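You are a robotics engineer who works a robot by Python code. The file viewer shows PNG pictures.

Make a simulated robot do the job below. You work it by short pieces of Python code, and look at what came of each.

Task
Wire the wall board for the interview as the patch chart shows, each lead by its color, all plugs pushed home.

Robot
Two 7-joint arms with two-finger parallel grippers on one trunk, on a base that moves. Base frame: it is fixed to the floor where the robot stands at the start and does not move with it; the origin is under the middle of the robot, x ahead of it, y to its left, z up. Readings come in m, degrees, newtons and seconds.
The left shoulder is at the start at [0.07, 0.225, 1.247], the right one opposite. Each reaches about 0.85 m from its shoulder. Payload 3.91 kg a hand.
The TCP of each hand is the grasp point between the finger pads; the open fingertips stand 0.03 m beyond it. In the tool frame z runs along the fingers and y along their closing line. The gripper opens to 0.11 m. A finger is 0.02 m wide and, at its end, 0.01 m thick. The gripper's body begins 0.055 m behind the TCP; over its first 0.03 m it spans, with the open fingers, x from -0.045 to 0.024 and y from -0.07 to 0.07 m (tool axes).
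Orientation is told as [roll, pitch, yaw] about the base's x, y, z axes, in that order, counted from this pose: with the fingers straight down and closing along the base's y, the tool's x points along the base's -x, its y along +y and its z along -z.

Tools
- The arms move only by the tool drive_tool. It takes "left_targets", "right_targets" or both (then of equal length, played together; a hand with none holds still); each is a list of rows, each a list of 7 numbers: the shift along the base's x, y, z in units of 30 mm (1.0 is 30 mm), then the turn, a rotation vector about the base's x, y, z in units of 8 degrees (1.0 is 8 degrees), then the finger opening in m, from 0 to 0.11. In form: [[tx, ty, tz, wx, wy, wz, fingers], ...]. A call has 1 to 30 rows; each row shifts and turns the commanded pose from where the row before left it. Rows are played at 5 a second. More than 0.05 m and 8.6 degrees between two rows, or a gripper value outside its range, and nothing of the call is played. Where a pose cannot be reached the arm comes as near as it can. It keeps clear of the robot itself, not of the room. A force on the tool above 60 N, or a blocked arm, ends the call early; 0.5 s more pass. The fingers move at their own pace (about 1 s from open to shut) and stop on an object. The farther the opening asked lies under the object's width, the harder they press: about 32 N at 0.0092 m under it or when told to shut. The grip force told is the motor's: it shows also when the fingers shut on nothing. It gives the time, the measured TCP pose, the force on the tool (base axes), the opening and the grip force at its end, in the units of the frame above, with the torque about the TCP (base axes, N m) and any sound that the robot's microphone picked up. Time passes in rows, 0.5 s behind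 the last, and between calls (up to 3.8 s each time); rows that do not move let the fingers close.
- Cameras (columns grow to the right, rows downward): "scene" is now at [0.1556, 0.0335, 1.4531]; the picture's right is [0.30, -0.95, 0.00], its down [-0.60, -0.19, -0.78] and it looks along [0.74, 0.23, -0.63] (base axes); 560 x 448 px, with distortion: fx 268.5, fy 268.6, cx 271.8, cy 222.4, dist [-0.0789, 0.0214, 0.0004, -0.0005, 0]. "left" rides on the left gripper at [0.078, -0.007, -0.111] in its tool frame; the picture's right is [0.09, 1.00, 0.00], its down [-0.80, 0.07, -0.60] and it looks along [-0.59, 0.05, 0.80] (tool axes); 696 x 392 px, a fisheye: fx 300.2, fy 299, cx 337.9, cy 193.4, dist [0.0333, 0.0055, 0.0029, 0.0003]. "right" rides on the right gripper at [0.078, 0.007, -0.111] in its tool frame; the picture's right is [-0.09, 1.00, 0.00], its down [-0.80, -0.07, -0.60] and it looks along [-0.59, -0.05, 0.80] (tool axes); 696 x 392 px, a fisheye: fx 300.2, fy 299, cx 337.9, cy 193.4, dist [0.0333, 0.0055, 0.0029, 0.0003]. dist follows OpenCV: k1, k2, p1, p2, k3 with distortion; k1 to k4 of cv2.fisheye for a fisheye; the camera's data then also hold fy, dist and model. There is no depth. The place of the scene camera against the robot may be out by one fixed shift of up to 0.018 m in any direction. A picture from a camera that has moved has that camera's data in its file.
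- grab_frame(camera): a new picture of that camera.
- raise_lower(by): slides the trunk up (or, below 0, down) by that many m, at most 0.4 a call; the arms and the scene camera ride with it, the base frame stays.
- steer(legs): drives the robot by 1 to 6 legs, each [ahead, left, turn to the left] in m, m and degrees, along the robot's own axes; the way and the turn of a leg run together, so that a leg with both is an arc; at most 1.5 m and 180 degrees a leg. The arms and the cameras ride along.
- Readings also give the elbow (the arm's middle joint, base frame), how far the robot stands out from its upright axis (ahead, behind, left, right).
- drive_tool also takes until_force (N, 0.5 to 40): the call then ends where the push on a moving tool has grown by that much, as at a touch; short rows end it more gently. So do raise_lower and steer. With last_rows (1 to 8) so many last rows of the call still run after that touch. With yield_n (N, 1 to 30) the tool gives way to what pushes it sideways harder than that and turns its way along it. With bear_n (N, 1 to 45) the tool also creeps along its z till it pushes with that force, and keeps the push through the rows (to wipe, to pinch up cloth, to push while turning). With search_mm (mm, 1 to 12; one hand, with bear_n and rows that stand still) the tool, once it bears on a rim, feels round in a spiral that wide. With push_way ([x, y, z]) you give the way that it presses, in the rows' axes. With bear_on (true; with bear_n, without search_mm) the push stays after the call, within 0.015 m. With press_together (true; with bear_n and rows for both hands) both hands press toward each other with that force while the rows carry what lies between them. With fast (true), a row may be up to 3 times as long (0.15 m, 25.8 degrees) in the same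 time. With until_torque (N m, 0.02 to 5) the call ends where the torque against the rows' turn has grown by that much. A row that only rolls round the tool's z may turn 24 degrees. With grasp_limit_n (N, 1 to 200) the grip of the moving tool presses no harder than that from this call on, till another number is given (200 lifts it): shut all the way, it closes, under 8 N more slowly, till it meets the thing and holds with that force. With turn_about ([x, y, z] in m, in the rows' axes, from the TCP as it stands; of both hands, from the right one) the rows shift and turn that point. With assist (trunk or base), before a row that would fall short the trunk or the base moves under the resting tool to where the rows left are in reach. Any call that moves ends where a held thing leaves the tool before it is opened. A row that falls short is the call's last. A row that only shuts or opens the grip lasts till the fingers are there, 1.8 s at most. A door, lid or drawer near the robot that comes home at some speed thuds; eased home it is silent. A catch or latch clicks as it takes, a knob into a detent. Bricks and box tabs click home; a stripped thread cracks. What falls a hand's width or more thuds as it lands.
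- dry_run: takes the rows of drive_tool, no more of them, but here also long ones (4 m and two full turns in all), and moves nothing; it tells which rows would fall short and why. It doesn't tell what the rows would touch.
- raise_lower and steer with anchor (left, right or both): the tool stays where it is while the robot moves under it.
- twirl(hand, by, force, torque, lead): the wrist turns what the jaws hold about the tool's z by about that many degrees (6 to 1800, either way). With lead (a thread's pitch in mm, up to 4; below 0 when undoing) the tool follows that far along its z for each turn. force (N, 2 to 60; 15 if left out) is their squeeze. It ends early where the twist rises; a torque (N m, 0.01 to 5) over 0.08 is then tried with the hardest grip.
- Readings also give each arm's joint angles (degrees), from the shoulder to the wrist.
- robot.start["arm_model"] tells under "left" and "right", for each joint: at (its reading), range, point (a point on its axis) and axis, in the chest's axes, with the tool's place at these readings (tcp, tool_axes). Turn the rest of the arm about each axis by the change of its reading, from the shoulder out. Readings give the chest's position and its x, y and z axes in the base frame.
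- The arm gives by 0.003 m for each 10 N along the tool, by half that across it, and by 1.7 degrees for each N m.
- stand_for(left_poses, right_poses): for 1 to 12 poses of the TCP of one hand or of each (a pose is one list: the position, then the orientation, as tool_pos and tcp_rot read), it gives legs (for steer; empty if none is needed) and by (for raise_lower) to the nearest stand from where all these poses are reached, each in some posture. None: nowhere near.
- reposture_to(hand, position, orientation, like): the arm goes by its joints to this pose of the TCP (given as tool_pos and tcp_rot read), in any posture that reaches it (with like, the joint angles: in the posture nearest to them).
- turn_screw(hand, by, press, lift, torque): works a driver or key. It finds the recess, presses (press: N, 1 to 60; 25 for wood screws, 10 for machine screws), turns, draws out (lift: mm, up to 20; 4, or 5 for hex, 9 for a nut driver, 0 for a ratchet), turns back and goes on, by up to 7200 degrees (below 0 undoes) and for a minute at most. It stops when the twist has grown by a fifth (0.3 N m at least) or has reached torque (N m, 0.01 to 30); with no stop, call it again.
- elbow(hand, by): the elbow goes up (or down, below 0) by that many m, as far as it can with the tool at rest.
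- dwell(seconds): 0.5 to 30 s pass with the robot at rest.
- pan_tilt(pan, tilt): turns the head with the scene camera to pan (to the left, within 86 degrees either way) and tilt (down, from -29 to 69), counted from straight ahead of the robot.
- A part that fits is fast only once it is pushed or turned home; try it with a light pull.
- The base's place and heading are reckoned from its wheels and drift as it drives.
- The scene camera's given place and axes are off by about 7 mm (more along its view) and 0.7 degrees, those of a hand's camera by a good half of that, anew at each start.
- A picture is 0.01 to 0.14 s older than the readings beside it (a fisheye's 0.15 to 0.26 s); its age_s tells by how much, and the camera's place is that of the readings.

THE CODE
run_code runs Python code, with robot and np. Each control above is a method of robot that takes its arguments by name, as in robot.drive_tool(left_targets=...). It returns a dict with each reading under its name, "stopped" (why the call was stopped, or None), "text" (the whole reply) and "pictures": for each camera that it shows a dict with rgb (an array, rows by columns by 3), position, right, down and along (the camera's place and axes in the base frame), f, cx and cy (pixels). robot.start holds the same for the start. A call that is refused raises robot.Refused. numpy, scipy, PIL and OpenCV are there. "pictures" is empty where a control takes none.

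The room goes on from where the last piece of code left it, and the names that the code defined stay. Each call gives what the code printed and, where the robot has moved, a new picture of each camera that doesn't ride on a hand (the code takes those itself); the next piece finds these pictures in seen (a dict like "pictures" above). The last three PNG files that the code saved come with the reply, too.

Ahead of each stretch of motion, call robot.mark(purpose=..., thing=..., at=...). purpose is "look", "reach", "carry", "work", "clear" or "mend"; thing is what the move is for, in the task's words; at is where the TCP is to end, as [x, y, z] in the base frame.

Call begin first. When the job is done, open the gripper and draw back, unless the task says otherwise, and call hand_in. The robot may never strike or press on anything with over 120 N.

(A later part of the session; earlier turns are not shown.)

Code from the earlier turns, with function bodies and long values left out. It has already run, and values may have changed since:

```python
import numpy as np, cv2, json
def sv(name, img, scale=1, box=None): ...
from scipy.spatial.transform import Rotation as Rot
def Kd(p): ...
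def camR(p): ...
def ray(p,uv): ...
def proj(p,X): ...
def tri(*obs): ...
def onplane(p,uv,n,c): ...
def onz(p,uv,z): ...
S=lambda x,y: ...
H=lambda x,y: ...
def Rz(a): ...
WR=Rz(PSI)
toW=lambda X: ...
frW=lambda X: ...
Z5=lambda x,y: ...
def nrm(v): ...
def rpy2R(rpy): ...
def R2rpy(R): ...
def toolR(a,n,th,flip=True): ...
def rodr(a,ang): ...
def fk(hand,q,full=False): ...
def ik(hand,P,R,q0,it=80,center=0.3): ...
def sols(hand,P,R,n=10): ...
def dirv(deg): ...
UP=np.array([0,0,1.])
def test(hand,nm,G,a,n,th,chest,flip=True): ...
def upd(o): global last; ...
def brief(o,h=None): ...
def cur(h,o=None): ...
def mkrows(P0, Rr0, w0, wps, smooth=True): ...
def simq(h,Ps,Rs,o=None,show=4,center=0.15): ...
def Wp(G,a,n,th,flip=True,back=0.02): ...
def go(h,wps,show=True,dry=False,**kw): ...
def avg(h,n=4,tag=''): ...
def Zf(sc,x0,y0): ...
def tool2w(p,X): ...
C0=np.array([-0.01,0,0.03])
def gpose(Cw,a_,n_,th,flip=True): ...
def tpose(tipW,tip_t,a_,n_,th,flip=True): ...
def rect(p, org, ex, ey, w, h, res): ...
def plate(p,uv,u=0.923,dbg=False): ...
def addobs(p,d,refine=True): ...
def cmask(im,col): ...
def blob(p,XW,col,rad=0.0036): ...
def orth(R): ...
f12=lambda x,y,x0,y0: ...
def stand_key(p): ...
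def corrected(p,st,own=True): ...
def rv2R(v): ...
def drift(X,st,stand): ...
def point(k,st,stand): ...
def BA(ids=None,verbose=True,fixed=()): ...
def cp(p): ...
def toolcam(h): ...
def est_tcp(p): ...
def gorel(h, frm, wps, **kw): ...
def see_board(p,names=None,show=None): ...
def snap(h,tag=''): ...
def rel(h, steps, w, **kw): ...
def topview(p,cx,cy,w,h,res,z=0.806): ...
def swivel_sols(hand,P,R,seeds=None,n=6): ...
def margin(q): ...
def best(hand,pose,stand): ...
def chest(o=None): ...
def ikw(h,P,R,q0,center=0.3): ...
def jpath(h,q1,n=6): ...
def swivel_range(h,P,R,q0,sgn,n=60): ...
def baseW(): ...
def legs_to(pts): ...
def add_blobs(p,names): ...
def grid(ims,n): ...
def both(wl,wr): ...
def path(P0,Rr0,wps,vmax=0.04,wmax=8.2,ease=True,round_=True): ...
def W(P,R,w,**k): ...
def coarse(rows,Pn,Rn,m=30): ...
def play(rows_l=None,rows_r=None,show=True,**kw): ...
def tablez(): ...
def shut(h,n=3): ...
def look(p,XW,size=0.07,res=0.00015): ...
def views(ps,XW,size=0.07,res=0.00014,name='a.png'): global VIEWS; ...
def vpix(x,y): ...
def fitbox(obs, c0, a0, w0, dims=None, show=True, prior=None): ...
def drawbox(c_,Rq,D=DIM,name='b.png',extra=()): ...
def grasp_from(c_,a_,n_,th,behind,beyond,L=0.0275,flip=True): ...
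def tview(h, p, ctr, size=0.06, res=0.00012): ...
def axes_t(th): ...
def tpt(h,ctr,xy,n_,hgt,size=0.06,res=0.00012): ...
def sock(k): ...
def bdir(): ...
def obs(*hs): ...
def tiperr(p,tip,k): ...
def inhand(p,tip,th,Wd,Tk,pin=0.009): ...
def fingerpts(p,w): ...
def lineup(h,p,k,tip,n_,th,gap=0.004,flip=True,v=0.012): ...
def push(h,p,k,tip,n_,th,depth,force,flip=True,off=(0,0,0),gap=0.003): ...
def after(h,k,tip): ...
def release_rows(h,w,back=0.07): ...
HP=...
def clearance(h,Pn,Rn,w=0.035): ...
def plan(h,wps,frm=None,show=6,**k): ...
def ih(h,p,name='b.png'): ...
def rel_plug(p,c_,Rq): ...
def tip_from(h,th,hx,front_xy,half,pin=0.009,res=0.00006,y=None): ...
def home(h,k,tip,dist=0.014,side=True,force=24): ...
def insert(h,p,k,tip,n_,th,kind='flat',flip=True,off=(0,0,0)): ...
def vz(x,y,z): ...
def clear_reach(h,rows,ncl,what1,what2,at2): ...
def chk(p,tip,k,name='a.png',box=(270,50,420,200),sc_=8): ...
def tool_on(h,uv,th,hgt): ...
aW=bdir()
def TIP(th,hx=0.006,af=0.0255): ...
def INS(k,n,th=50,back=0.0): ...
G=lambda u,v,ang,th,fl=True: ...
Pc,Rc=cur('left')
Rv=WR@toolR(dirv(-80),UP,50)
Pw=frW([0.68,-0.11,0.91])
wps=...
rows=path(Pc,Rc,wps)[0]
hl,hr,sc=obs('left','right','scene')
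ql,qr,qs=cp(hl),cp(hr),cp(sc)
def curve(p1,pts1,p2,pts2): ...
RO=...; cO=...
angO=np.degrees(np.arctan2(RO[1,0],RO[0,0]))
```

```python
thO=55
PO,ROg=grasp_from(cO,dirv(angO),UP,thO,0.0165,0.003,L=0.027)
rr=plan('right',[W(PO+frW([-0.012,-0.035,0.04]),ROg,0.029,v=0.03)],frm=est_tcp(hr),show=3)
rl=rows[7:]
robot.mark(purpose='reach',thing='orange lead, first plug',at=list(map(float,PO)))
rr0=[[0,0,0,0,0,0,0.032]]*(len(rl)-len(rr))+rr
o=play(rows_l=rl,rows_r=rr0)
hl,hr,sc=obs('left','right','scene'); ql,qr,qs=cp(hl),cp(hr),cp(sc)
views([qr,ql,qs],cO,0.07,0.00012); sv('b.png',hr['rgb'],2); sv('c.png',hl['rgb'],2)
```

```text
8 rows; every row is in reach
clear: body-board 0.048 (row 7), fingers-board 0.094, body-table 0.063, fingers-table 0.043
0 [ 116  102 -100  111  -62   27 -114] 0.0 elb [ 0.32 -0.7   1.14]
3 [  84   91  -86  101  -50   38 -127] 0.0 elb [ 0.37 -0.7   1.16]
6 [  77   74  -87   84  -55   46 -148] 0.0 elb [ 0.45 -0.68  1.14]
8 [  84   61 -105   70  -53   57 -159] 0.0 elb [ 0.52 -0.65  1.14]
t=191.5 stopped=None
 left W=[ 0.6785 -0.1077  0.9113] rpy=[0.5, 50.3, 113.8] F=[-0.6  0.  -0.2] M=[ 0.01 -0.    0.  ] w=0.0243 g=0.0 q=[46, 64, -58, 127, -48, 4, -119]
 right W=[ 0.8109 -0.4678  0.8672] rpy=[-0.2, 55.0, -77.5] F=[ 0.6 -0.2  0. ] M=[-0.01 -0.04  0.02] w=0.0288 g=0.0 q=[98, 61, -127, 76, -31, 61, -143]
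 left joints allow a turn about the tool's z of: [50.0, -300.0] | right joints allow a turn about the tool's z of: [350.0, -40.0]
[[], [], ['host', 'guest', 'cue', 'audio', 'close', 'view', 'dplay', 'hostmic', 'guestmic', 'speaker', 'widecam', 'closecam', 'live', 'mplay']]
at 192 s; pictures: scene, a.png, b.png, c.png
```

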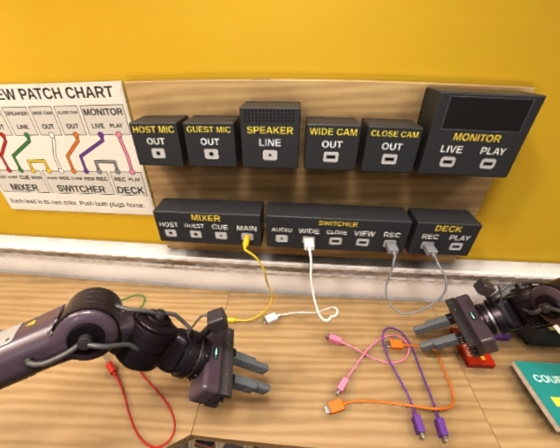

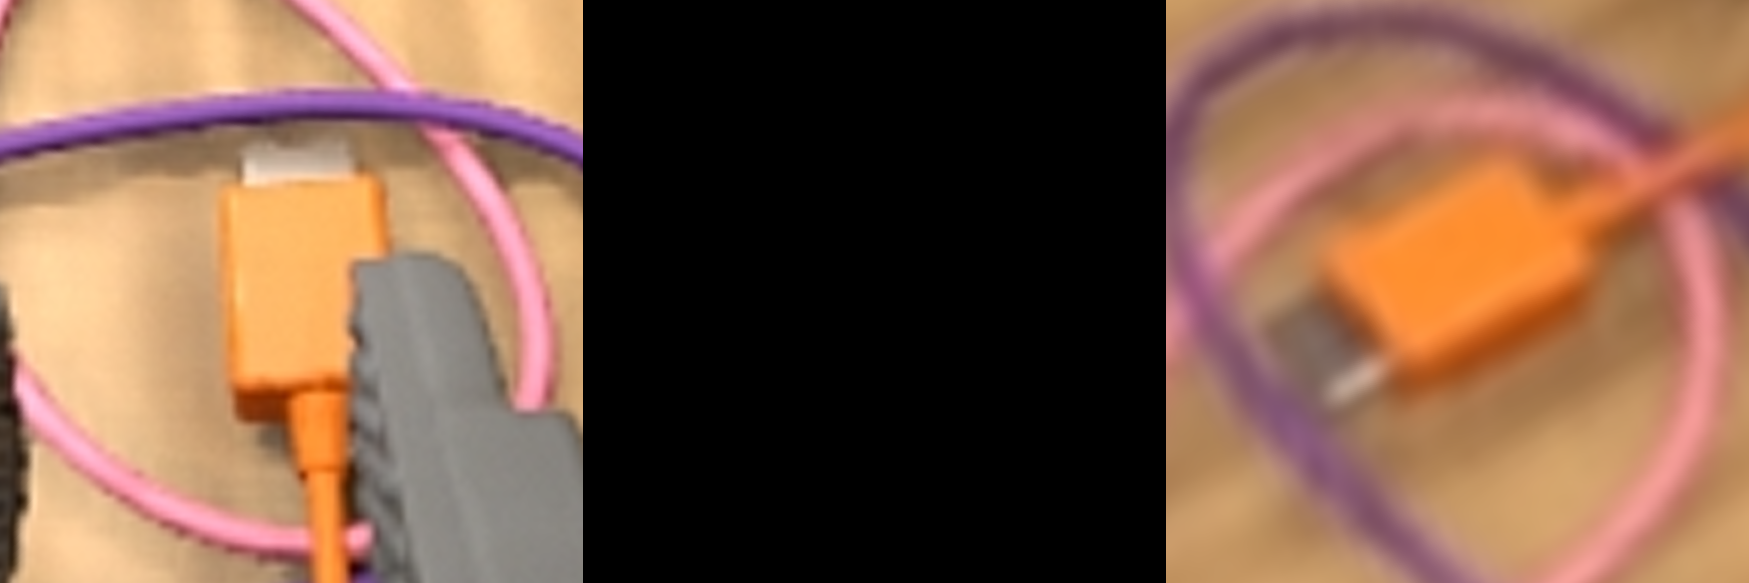

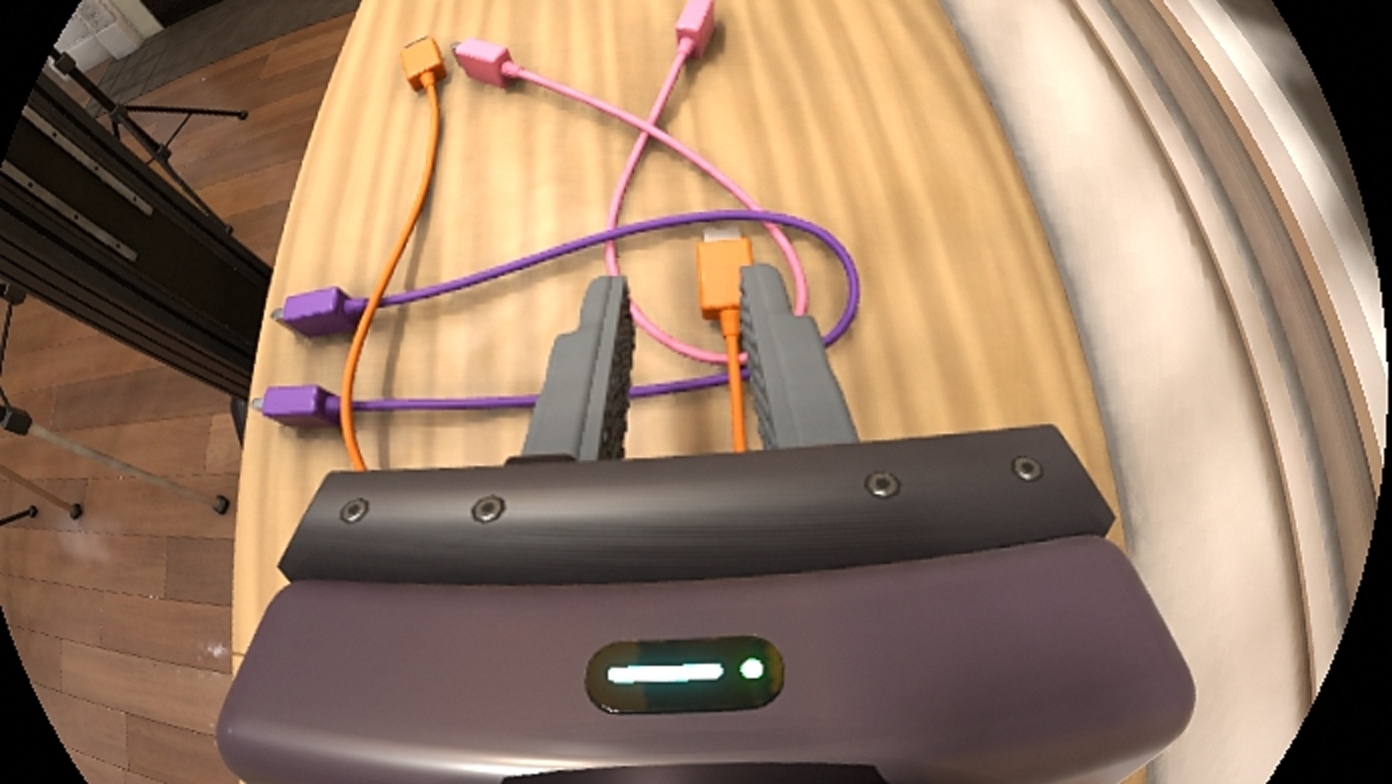

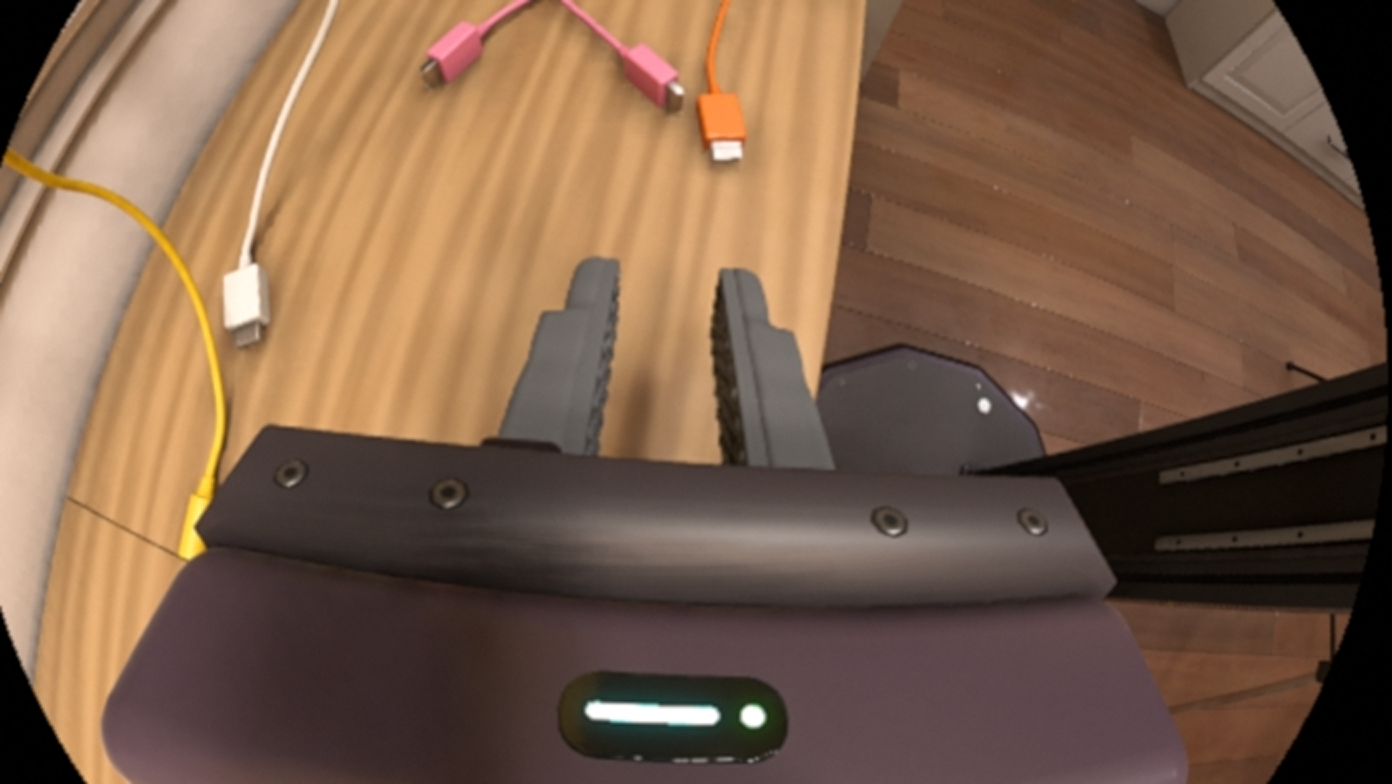

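```python
zp=lambda c,R:[(c[2]-(tablez()+0.0056))/0.0003,R[2,0]/0.03,R[2,1]/0.03]
cO,RO=fitbox([((1,-1,-1),(218,186)),((1,1,-1),(384,174)),((-1,-1,-1),(231,390)),((-1,-1,1),(237,421))],cO,dirv(90),[1,0,0.],prior=zp,show=False)
angO=np.degrees(np.arctan2(RO[1,0],RO[0,0])); print(angO)
PO,ROg=grasp_from(cO,dirv(angO),UP,thO,0.0165,0.0033,L=0.027)
rr=plan('right',[W(PO+frW([0,-0.012,0.014]),ROg,0.029,v=0.018),W(PO,ROg,0.029,v=0.01)],frm=est_tcp(hr),show=0)
o=play(rows_r=rr)
hr,sc=obs('right','scene'); views([cp(hr),cp(sc)],cO,0.07,0.0001); sv('b.png',sc['rgb'],6,(370,220,560,400))
```

```text
c [ 0.8255 -0.4144  0.806 ] a [0.0186 0.9997 0.0177] w [ 0.9998 -0.0188  0.0117] dims [0.027  0.0194 0.011 ] rms 0.4352520411250916
88.93317746014617
4 rows; every row is in reach
clear: body-board 0.045 (row 2), fingers-board 0.092, body-table 0.023, fingers-table 0.003
t=193.1 stopped=None
 right W=[ 0.8257 -0.437   0.8287] rpy=[-0.2, 55.0, -77.5] F=[-0.3 -0.   0.3] M=[-0.    0.04 -0.02] w=0.0288 g=0.0 q=[89, 56, -123, 72, -25, 59, -140]
 right joints allow a turn about the tool's z of: [350.0, -50.0]
[[], ['host', 'guest', 'cue', 'audio', 'close', 'view', 'dplay', 'hostmic', 'guestmic', 'speaker', 'widecam', 'closecam', 'live', 'mplay']]
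at 193 s; pictures: scene, a.png, b.png
```

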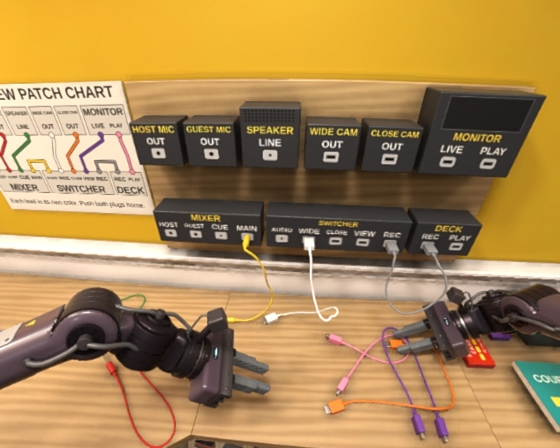

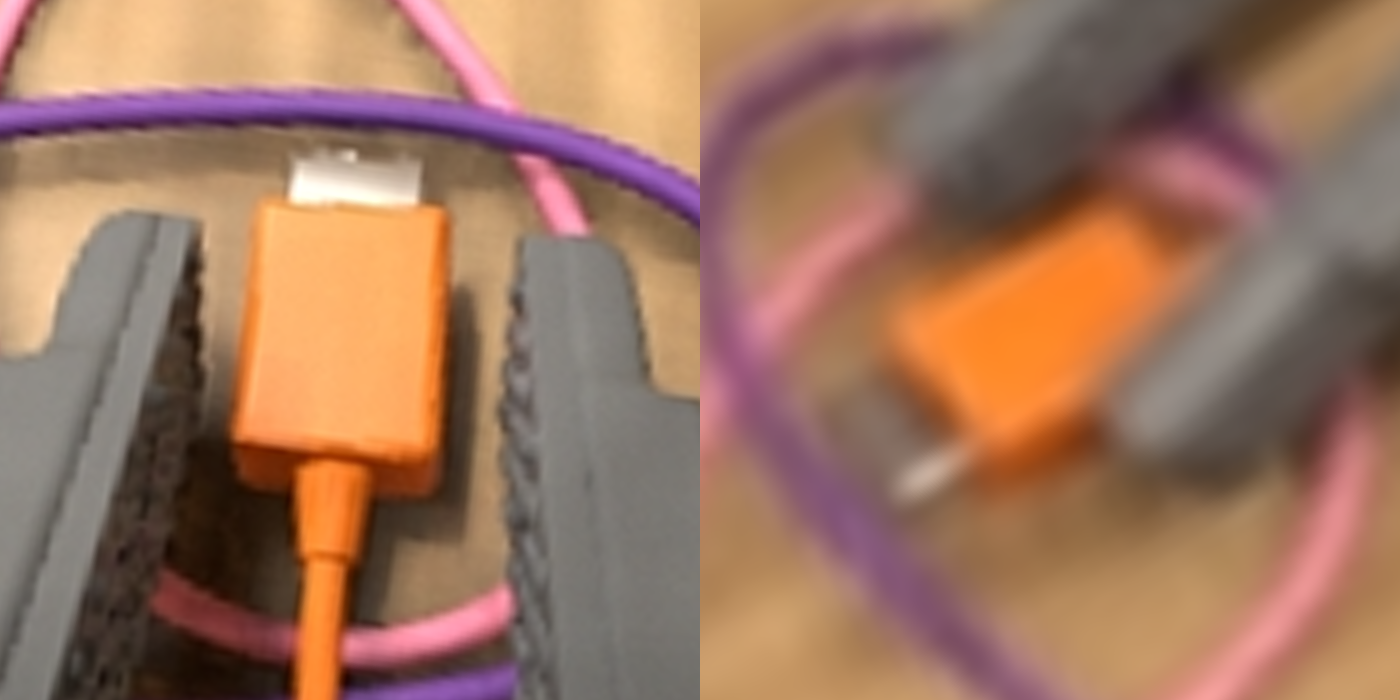

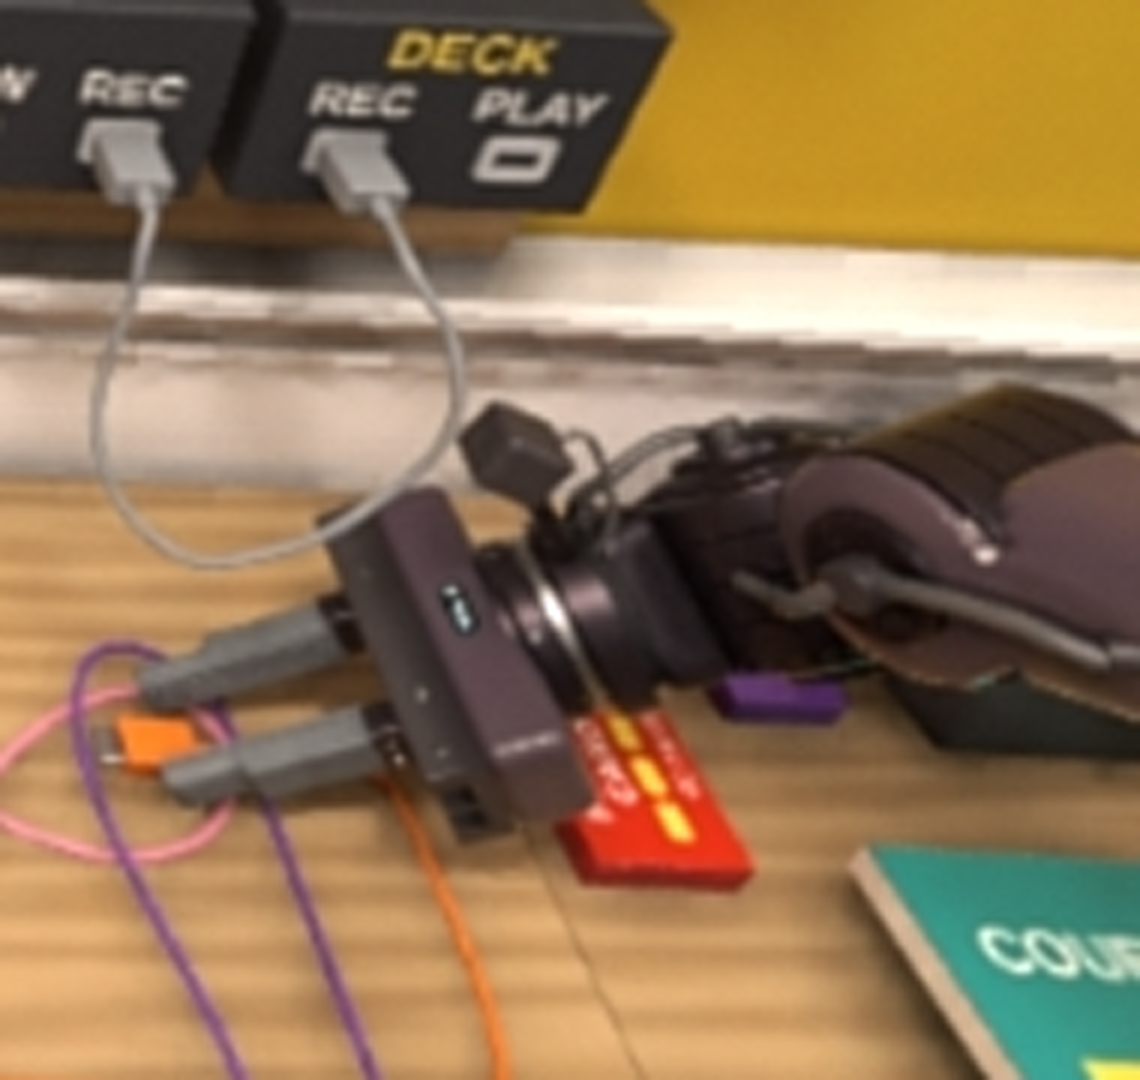

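```python
o=shut('right')
hr,sc=obs('right','scene'); ih('right',hr)
```

```text
t=194.5 stopped=None
 right W=[ 0.8253 -0.437   0.8289] rpy=[-0.3, 55.0, -77.6] F=[0.9 0.6 1.4] M=[-0.01  0.    0.04] w=0.0190 g=32.3 q=[89, 56, -123, 72, -25, 59, -140]
 right joints allow a turn about the tool's z of: [350.0, -50.0]
[[], ['host', 'guest', 'cue', 'audio', 'close', 'view', 'dplay', 'hostmic', 'guestmic', 'speaker', 'widecam', 'closecam', 'live', 'mplay']]
at 195 s; pictures: scene, b.png
```

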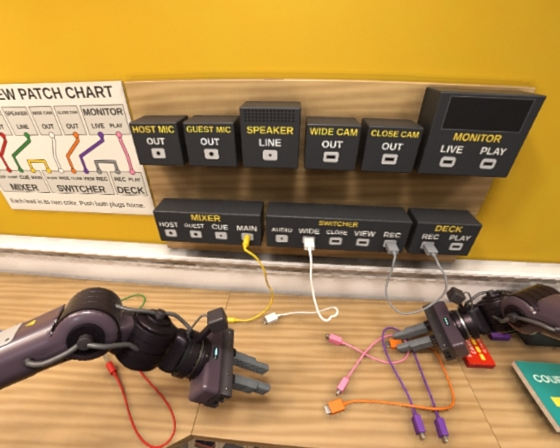

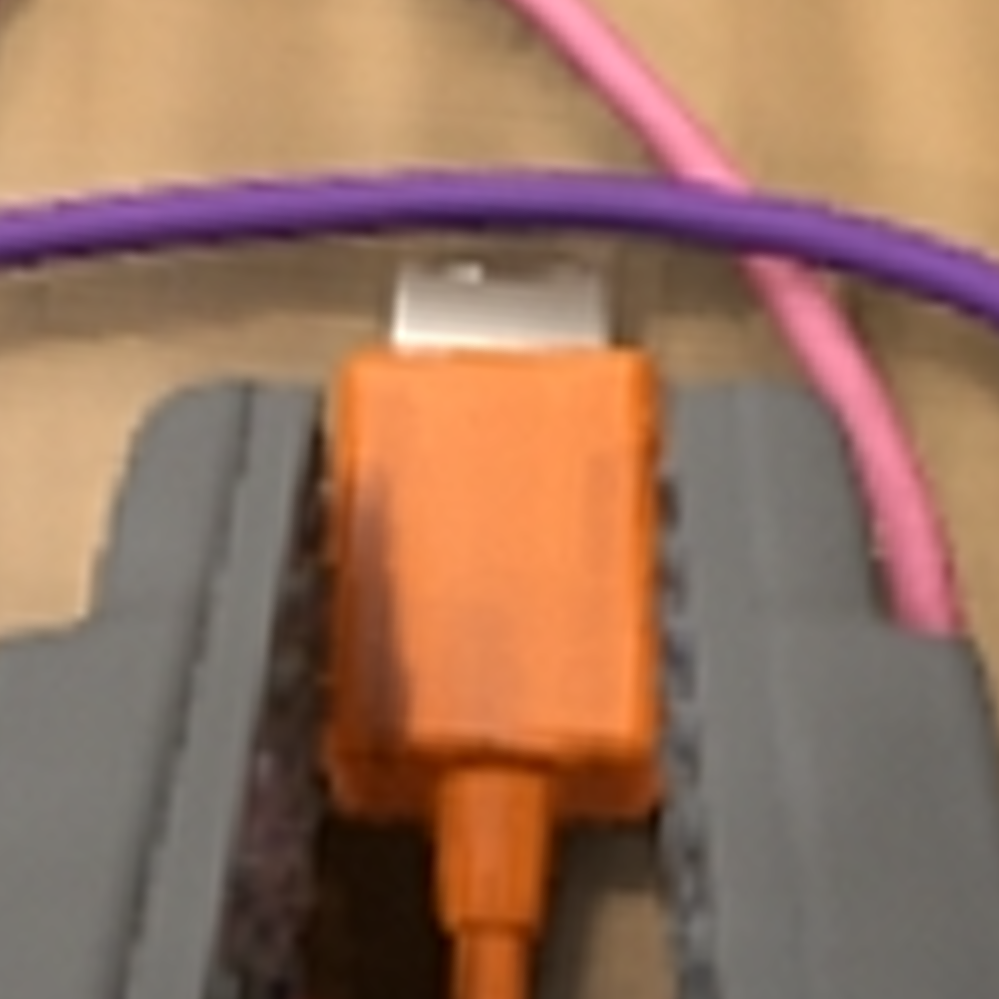

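```python
P_,R_=est_tcp(hr); hx=tablez()+0.0056-toW(P_+R_@C0)[2]; print(hx)
tipO=tip_from('right',thO,hx,(500,350),0.0055); print(tipO)
Pm,Rm=tpose(np.array([0.735,-0.37,0.85]),tipO,dirv(60),UP,thO)
rr=plan('right',[W(P_+frW([-0.005,-0.004,0.018]),R_,0,v=0.018),W(P_+frW([-0.08,0.0,0.03]),R_,0,v=0.03),W(Pm,Rm,0)],frm=(P_,R_),show=3)
P3,R3=tpose(sock('close')-0.02*aW,tipO,aW,UP,thO)
robot.mark(purpose='carry',thing='orange plug to SWITCHER CLOSE',at=list(map(float,P3)))
o=play(rows_r=rr)
o=upd(robot.raise_lower(by=0.16)); brief(o); print(chest()[0])
hr,hl,sc=obs('right','left','scene'); sv('a.png',sc['rgb'],3); sv('b.png',hr['rgb'],2); sv('c.png',hl['rgb'],2)
```

```text
0.002628696869485636
front a 0.01770344774148057 y -7.540293176193022e-05
[ 0.0075 -0.0001  0.0504]
8 rows; every row is in reach
clear: body-board 0.046 (row 1), fingers-board 0.092, body-table 0.023, fingers-table 0.003
0 [  87   55 -121   70  -26   59 -141] 0.0 elb [ 0.54 -0.63  1.15]
3 [  89   67 -115   85  -37   52 -147] 0.0 elb [ 0.49 -0.67  1.15]
6 [  71   83  -95  107  -31   34 -134] 0.0 elb [ 0.4  -0.69  1.15]
8 [  57   91  -86  120  -18   18 -122] 0.0 elb [ 0.37 -0.7   1.16]
t=196.7 stopped=None
 right W=[ 0.7129 -0.4115  0.8723] rpy=[0.4, 54.9, -106.4] F=[ 1.3 -0.8  0.2] M=[-0.01 -0.03  0.  ] w=0.0190 g=31.7 q=[94, 93, -122, 120, -20, 18, -124]
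 right joints allow a turn about the tool's z of: [290.0, -40.0]
t=199.4 stopped=None
 left W=[ 0.6786 -0.1073  1.069 ] rpy=[0.6, 50.2, 113.9] F=[-0.3  0.2  0.5] M=[0.   0.01 0.  ] w=0.0243 g=0.1 q=[46, 64, -57, 126, -49, 4, -119]
 right W=[ 0.7114 -0.4097  1.0314] rpy=[0.4, 54.9, -106.5] F=[-0.8 -0.  -0.3] M=[ 0.01 -0.    0.03] w=0.0190 g=32.2 q=[89, 93, -118, 121, -20, 18, -123]
[ 0.3188 -0.0994  1.325 ]
[['dplay'], ['audio'], ['host', 'guest', 'audio', 'close', 'view', 'dplay', 'hostmic', 'guestmic', 'speaker', 'widecam', 'closecam', 'live', 'mplay']]
at 199 s; pictures: scene, a.png, b.png, c.png
```

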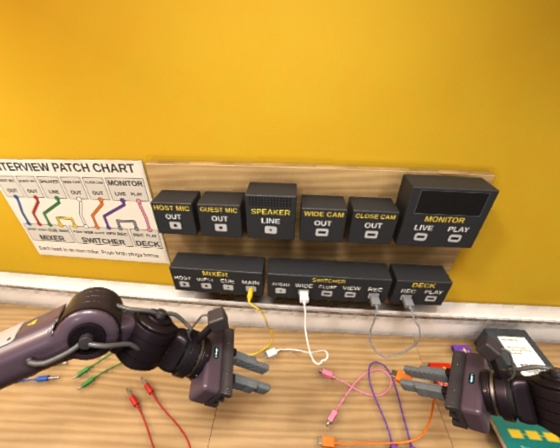

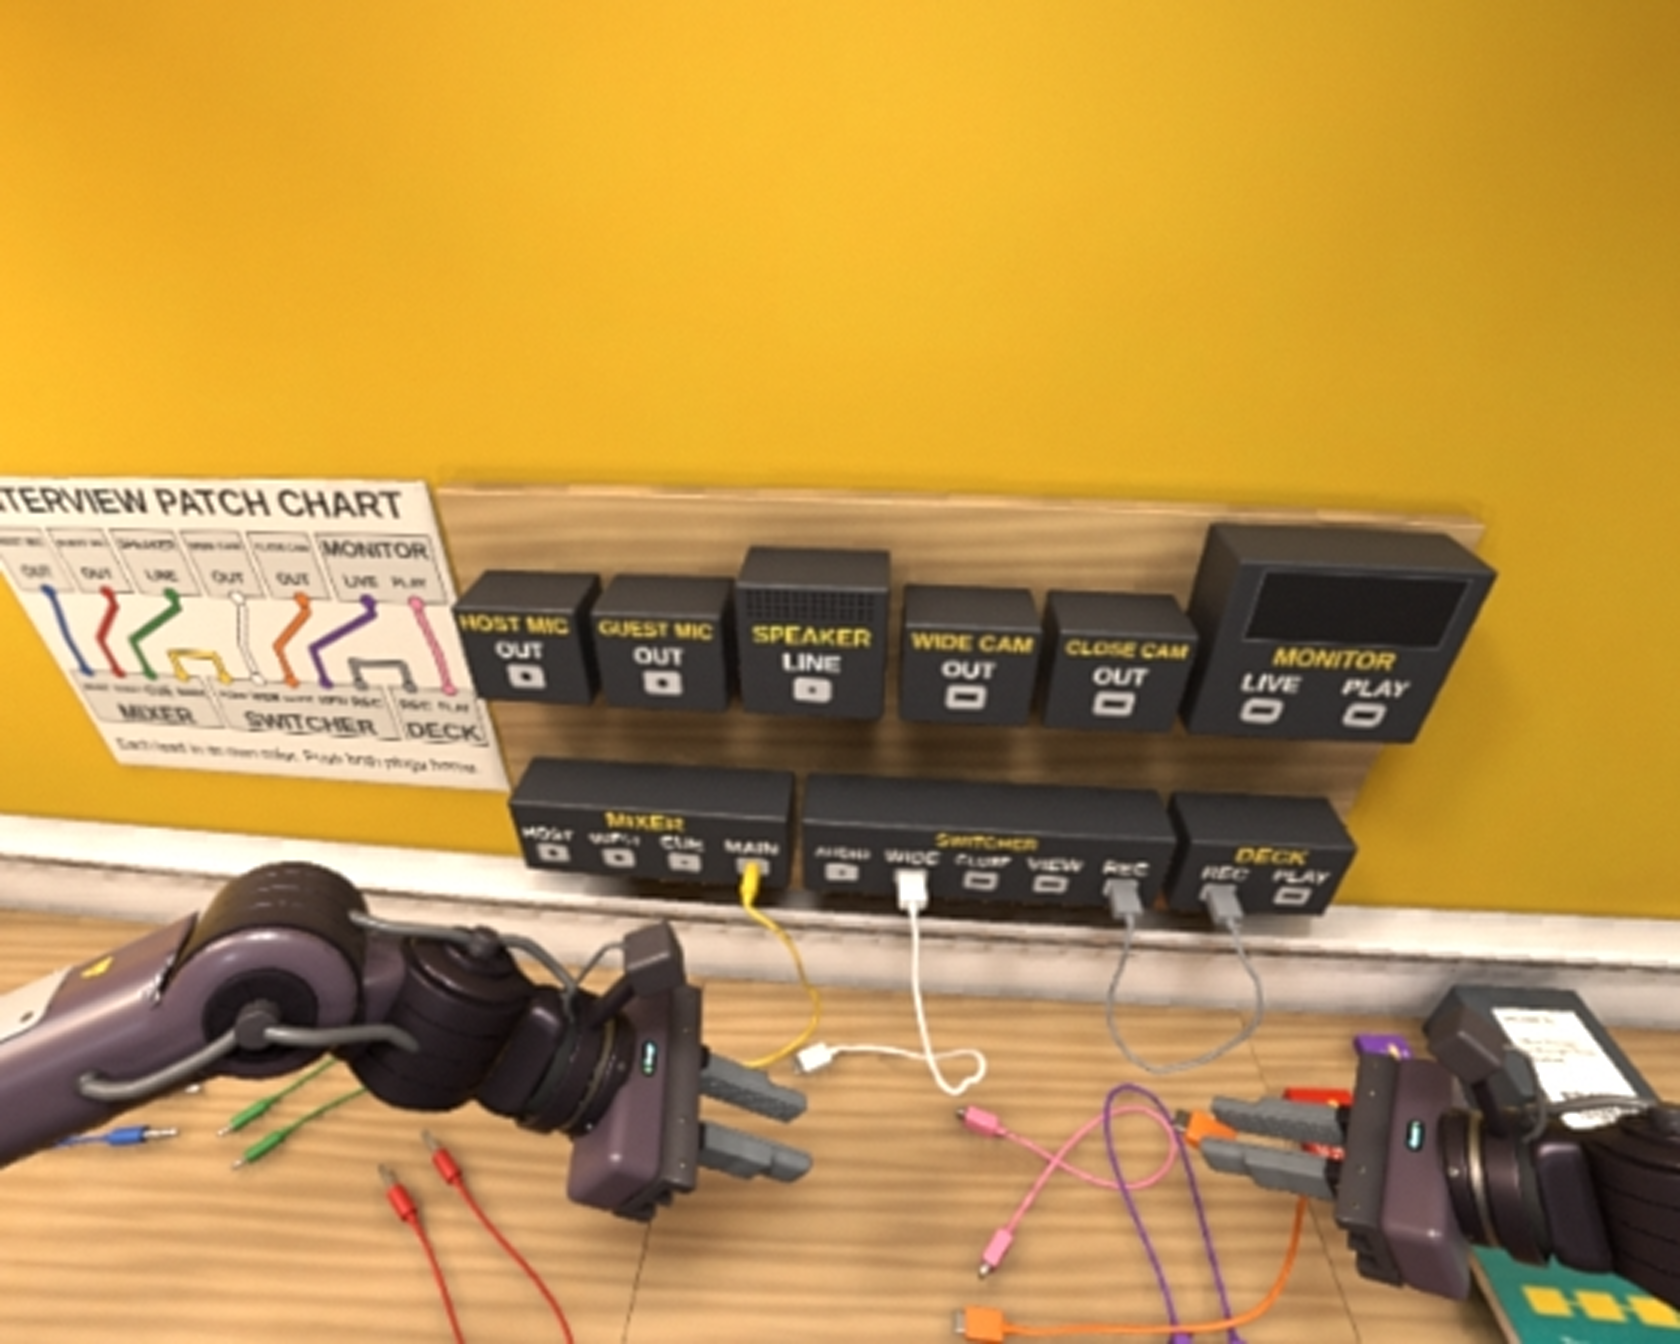

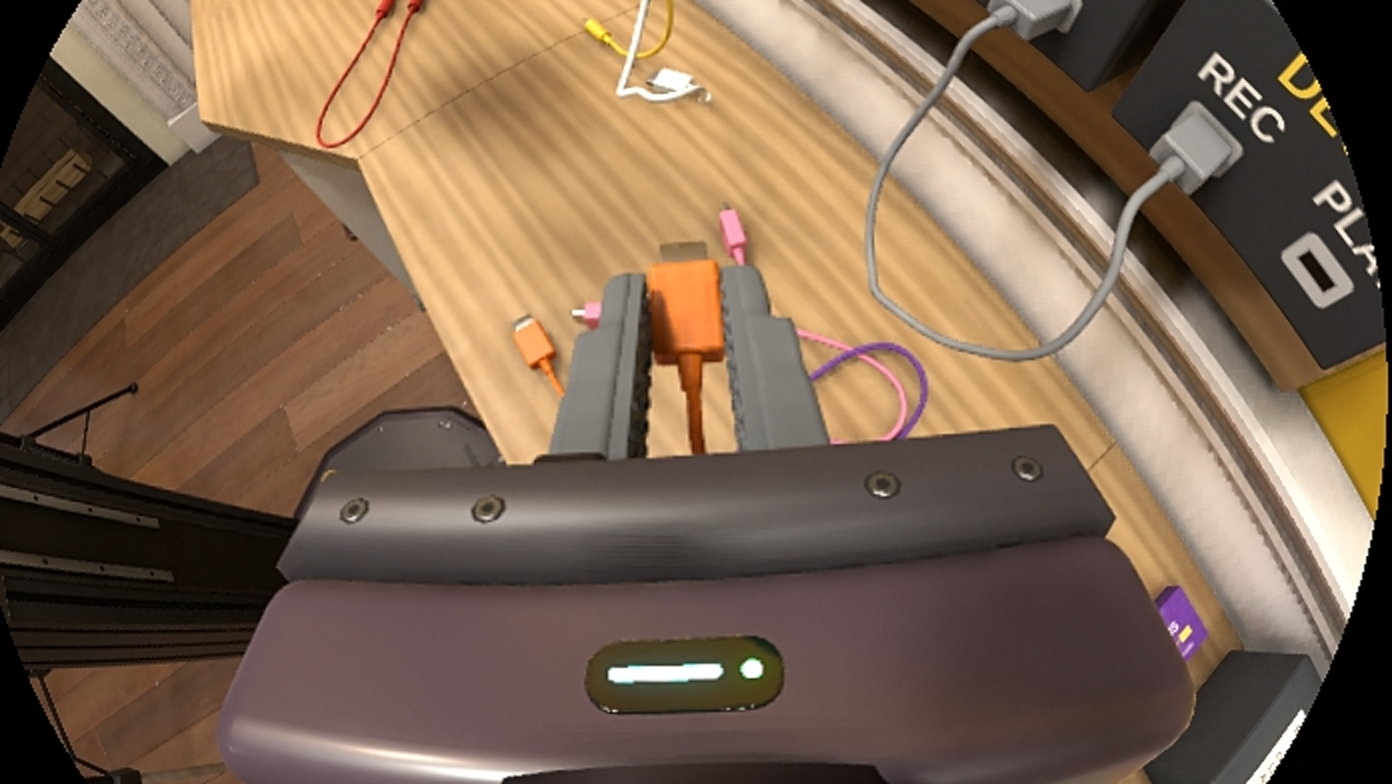

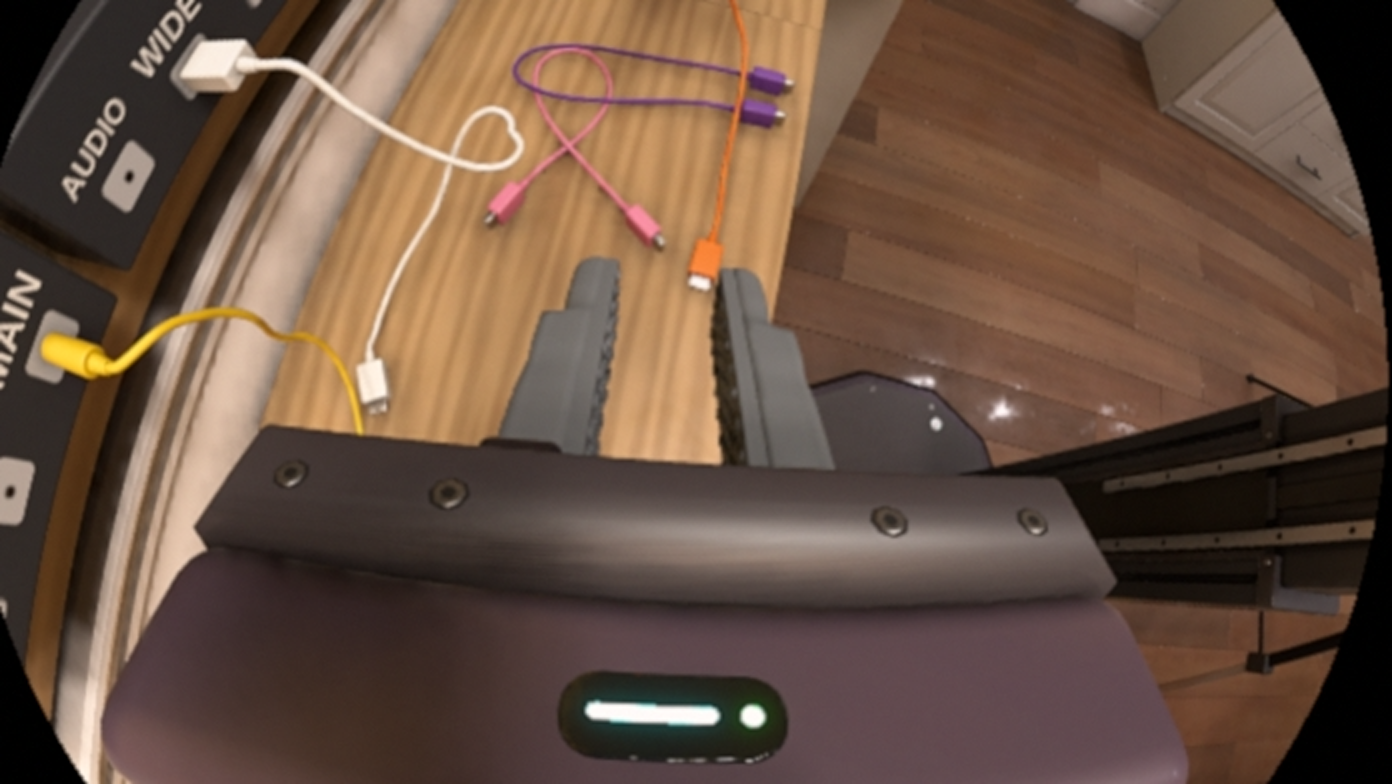

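```python
o=upd(robot.pan_tilt(pan=5,tilt=47))
Pm,Rm=tpose(np.array([0.82,-0.275,1.04]),tipO,dirv(15),UP,thO)
P3,R3=tpose(sock('close')-0.018*aW,tipO,aW,UP,thO)
rr=plan('right',[W(Pm,Rm,0),W(P3,R3,0,v=0.025)],frm=est_tcp(hr),show=3)
o=play(rows_r=rr)
hr,hl,sc=obs('right','left','scene'); print(tiperr(hr,tipO,'close')); chk(hr,tipO,'close'); sv('b.png',hl['rgb'],2)
```

```text
9 rows; every row is in reach
clear: body-board 0.086 (row 9), fingers-board 0.032, body-table 0.226, fingers-table 0.206
0 [  79   92 -108  120  -19   18 -123] 0.0 elb [ 0.36 -0.7   1.32]
3 [  59   83  -89  130  -11  -18 -104] 0.0 elb [ 0.4  -0.69  1.3 ]
6 [ 52  60 -77 129 -20 -56 -86] 0.0 elb [ 0.49 -0.65  1.23]
9 [ 52  41 -71 113 -30 -71 -76] 0.0 elb [ 0.55 -0.58  1.18]
t=203.1 stopped=None
 right W=[ 0.8426 -0.2529  1.0574] rpy=[0.2, 55.0, -166.0] F=[0.3 0.7 0.2] M=[-0.01  0.02  0.  ] w=0.0190 g=32.0 q=[78, 39, -95, 113, -50, -64, -39]
 right joints allow a turn about the tool's z of: [340.0, -180.0]
[['guest', 'cue', 'audio', 'close', 'view', 'dplay'], ['audio'], ['audio', 'hostmic', 'guestmic', 'speaker', 'widecam', 'closecam', 'live', 'mplay']]
[-0.0187 -0.0007  0.0012]
at 203 s; pictures: scene, a.png, b.png
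```

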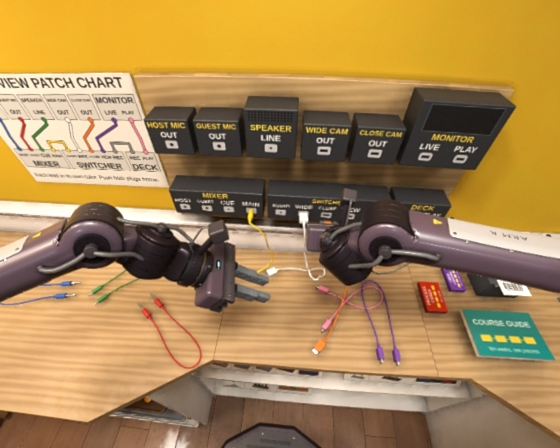

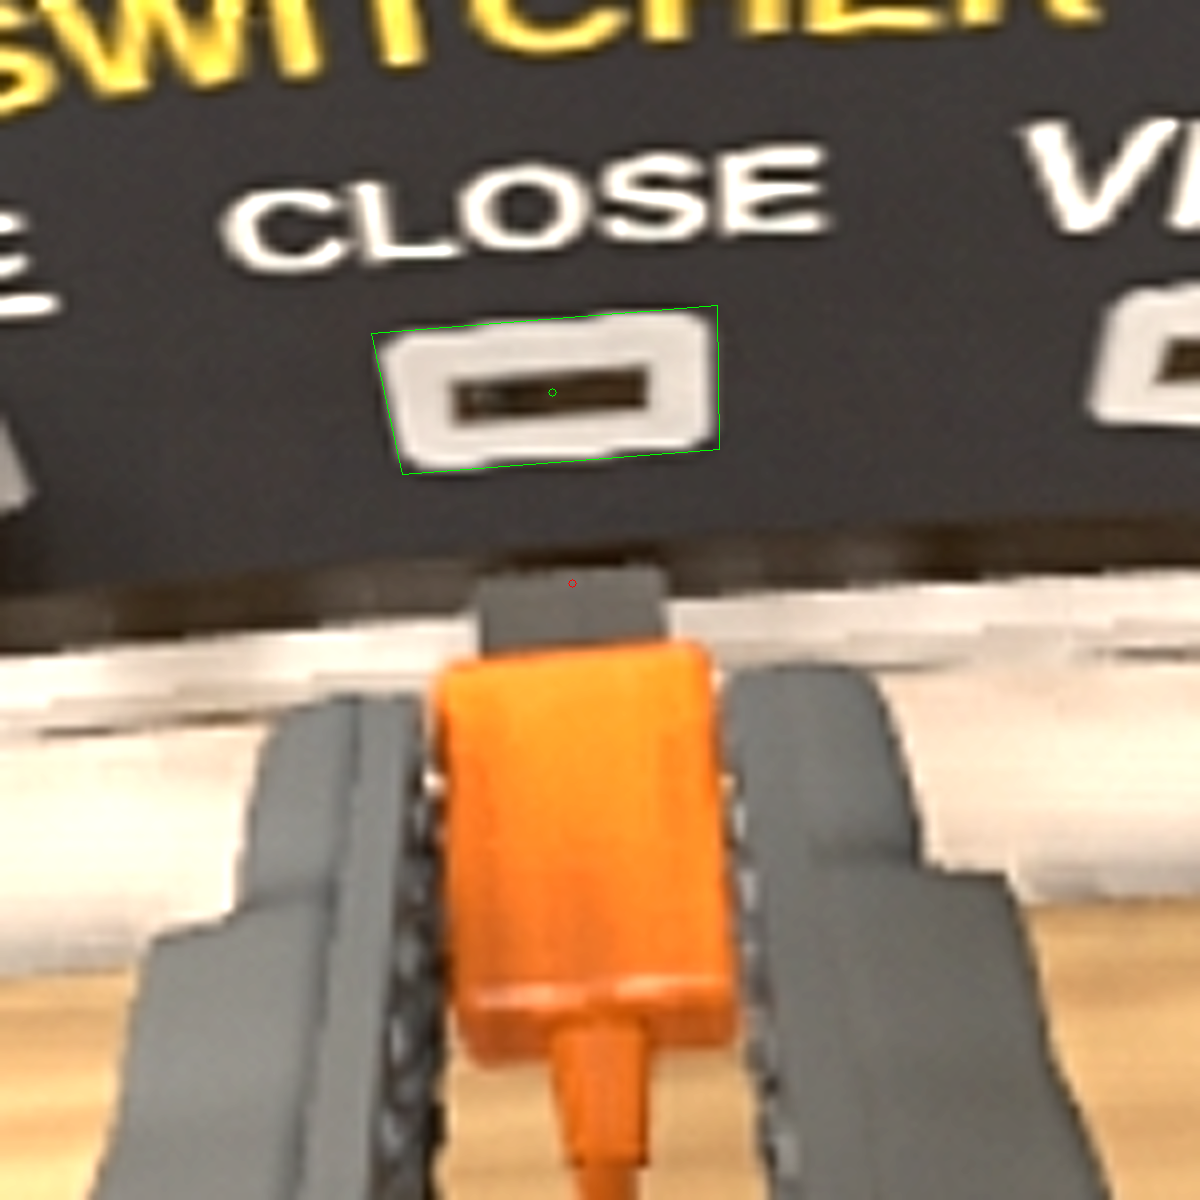

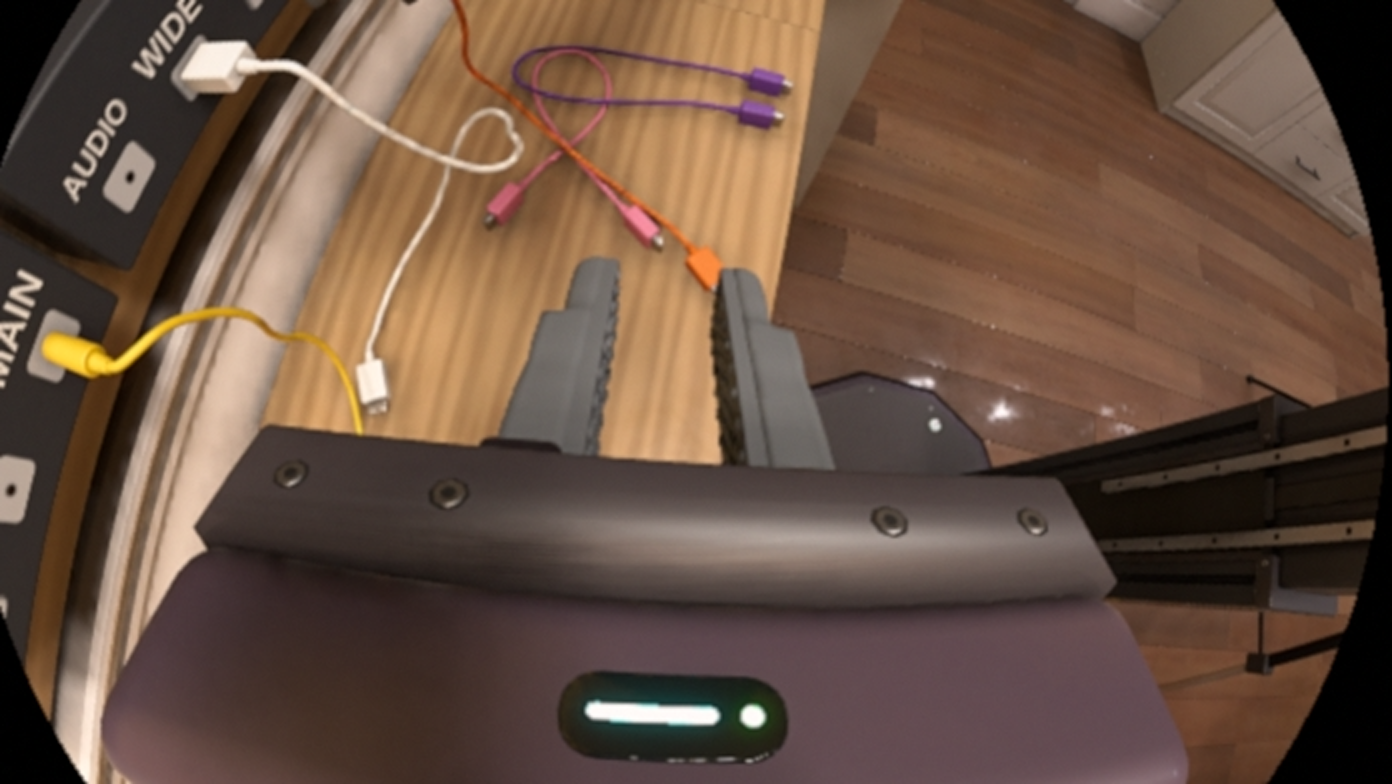

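```python
p2=insert('right',hr,'close',tipO,UP,thO)
```

```text
t=205.2 stopped=stopped in row 6 (right hand): the force on the tool changed by as much as was asked; the commanded pose now lies on the row's line, as far along as the tool got
 right W=[ 0.8626 -0.252   1.0574] rpy=[0.3, 55.0, -166.0] F=[-1.4 -0.6  0. ] M=[-0.03 -0.   -0.01] w=0.0190 g=31.5 q=[80, 37, -96, 109, -47, -61, -42]
 right joints allow a turn about the tool's z of: [330.0, -180.0] | stopped in row 6 (right hand): the force on the tool changed by as much as was asked; the commanded pose now lies on the row's line, as far along as the tool got
['guest', 'cue', 'audio', 'view', 'dplay']
tip err [ 0.0013  0.0004 -0.0002]
NOT ENTERED
at 205 s; pictures: scene, a.png
```

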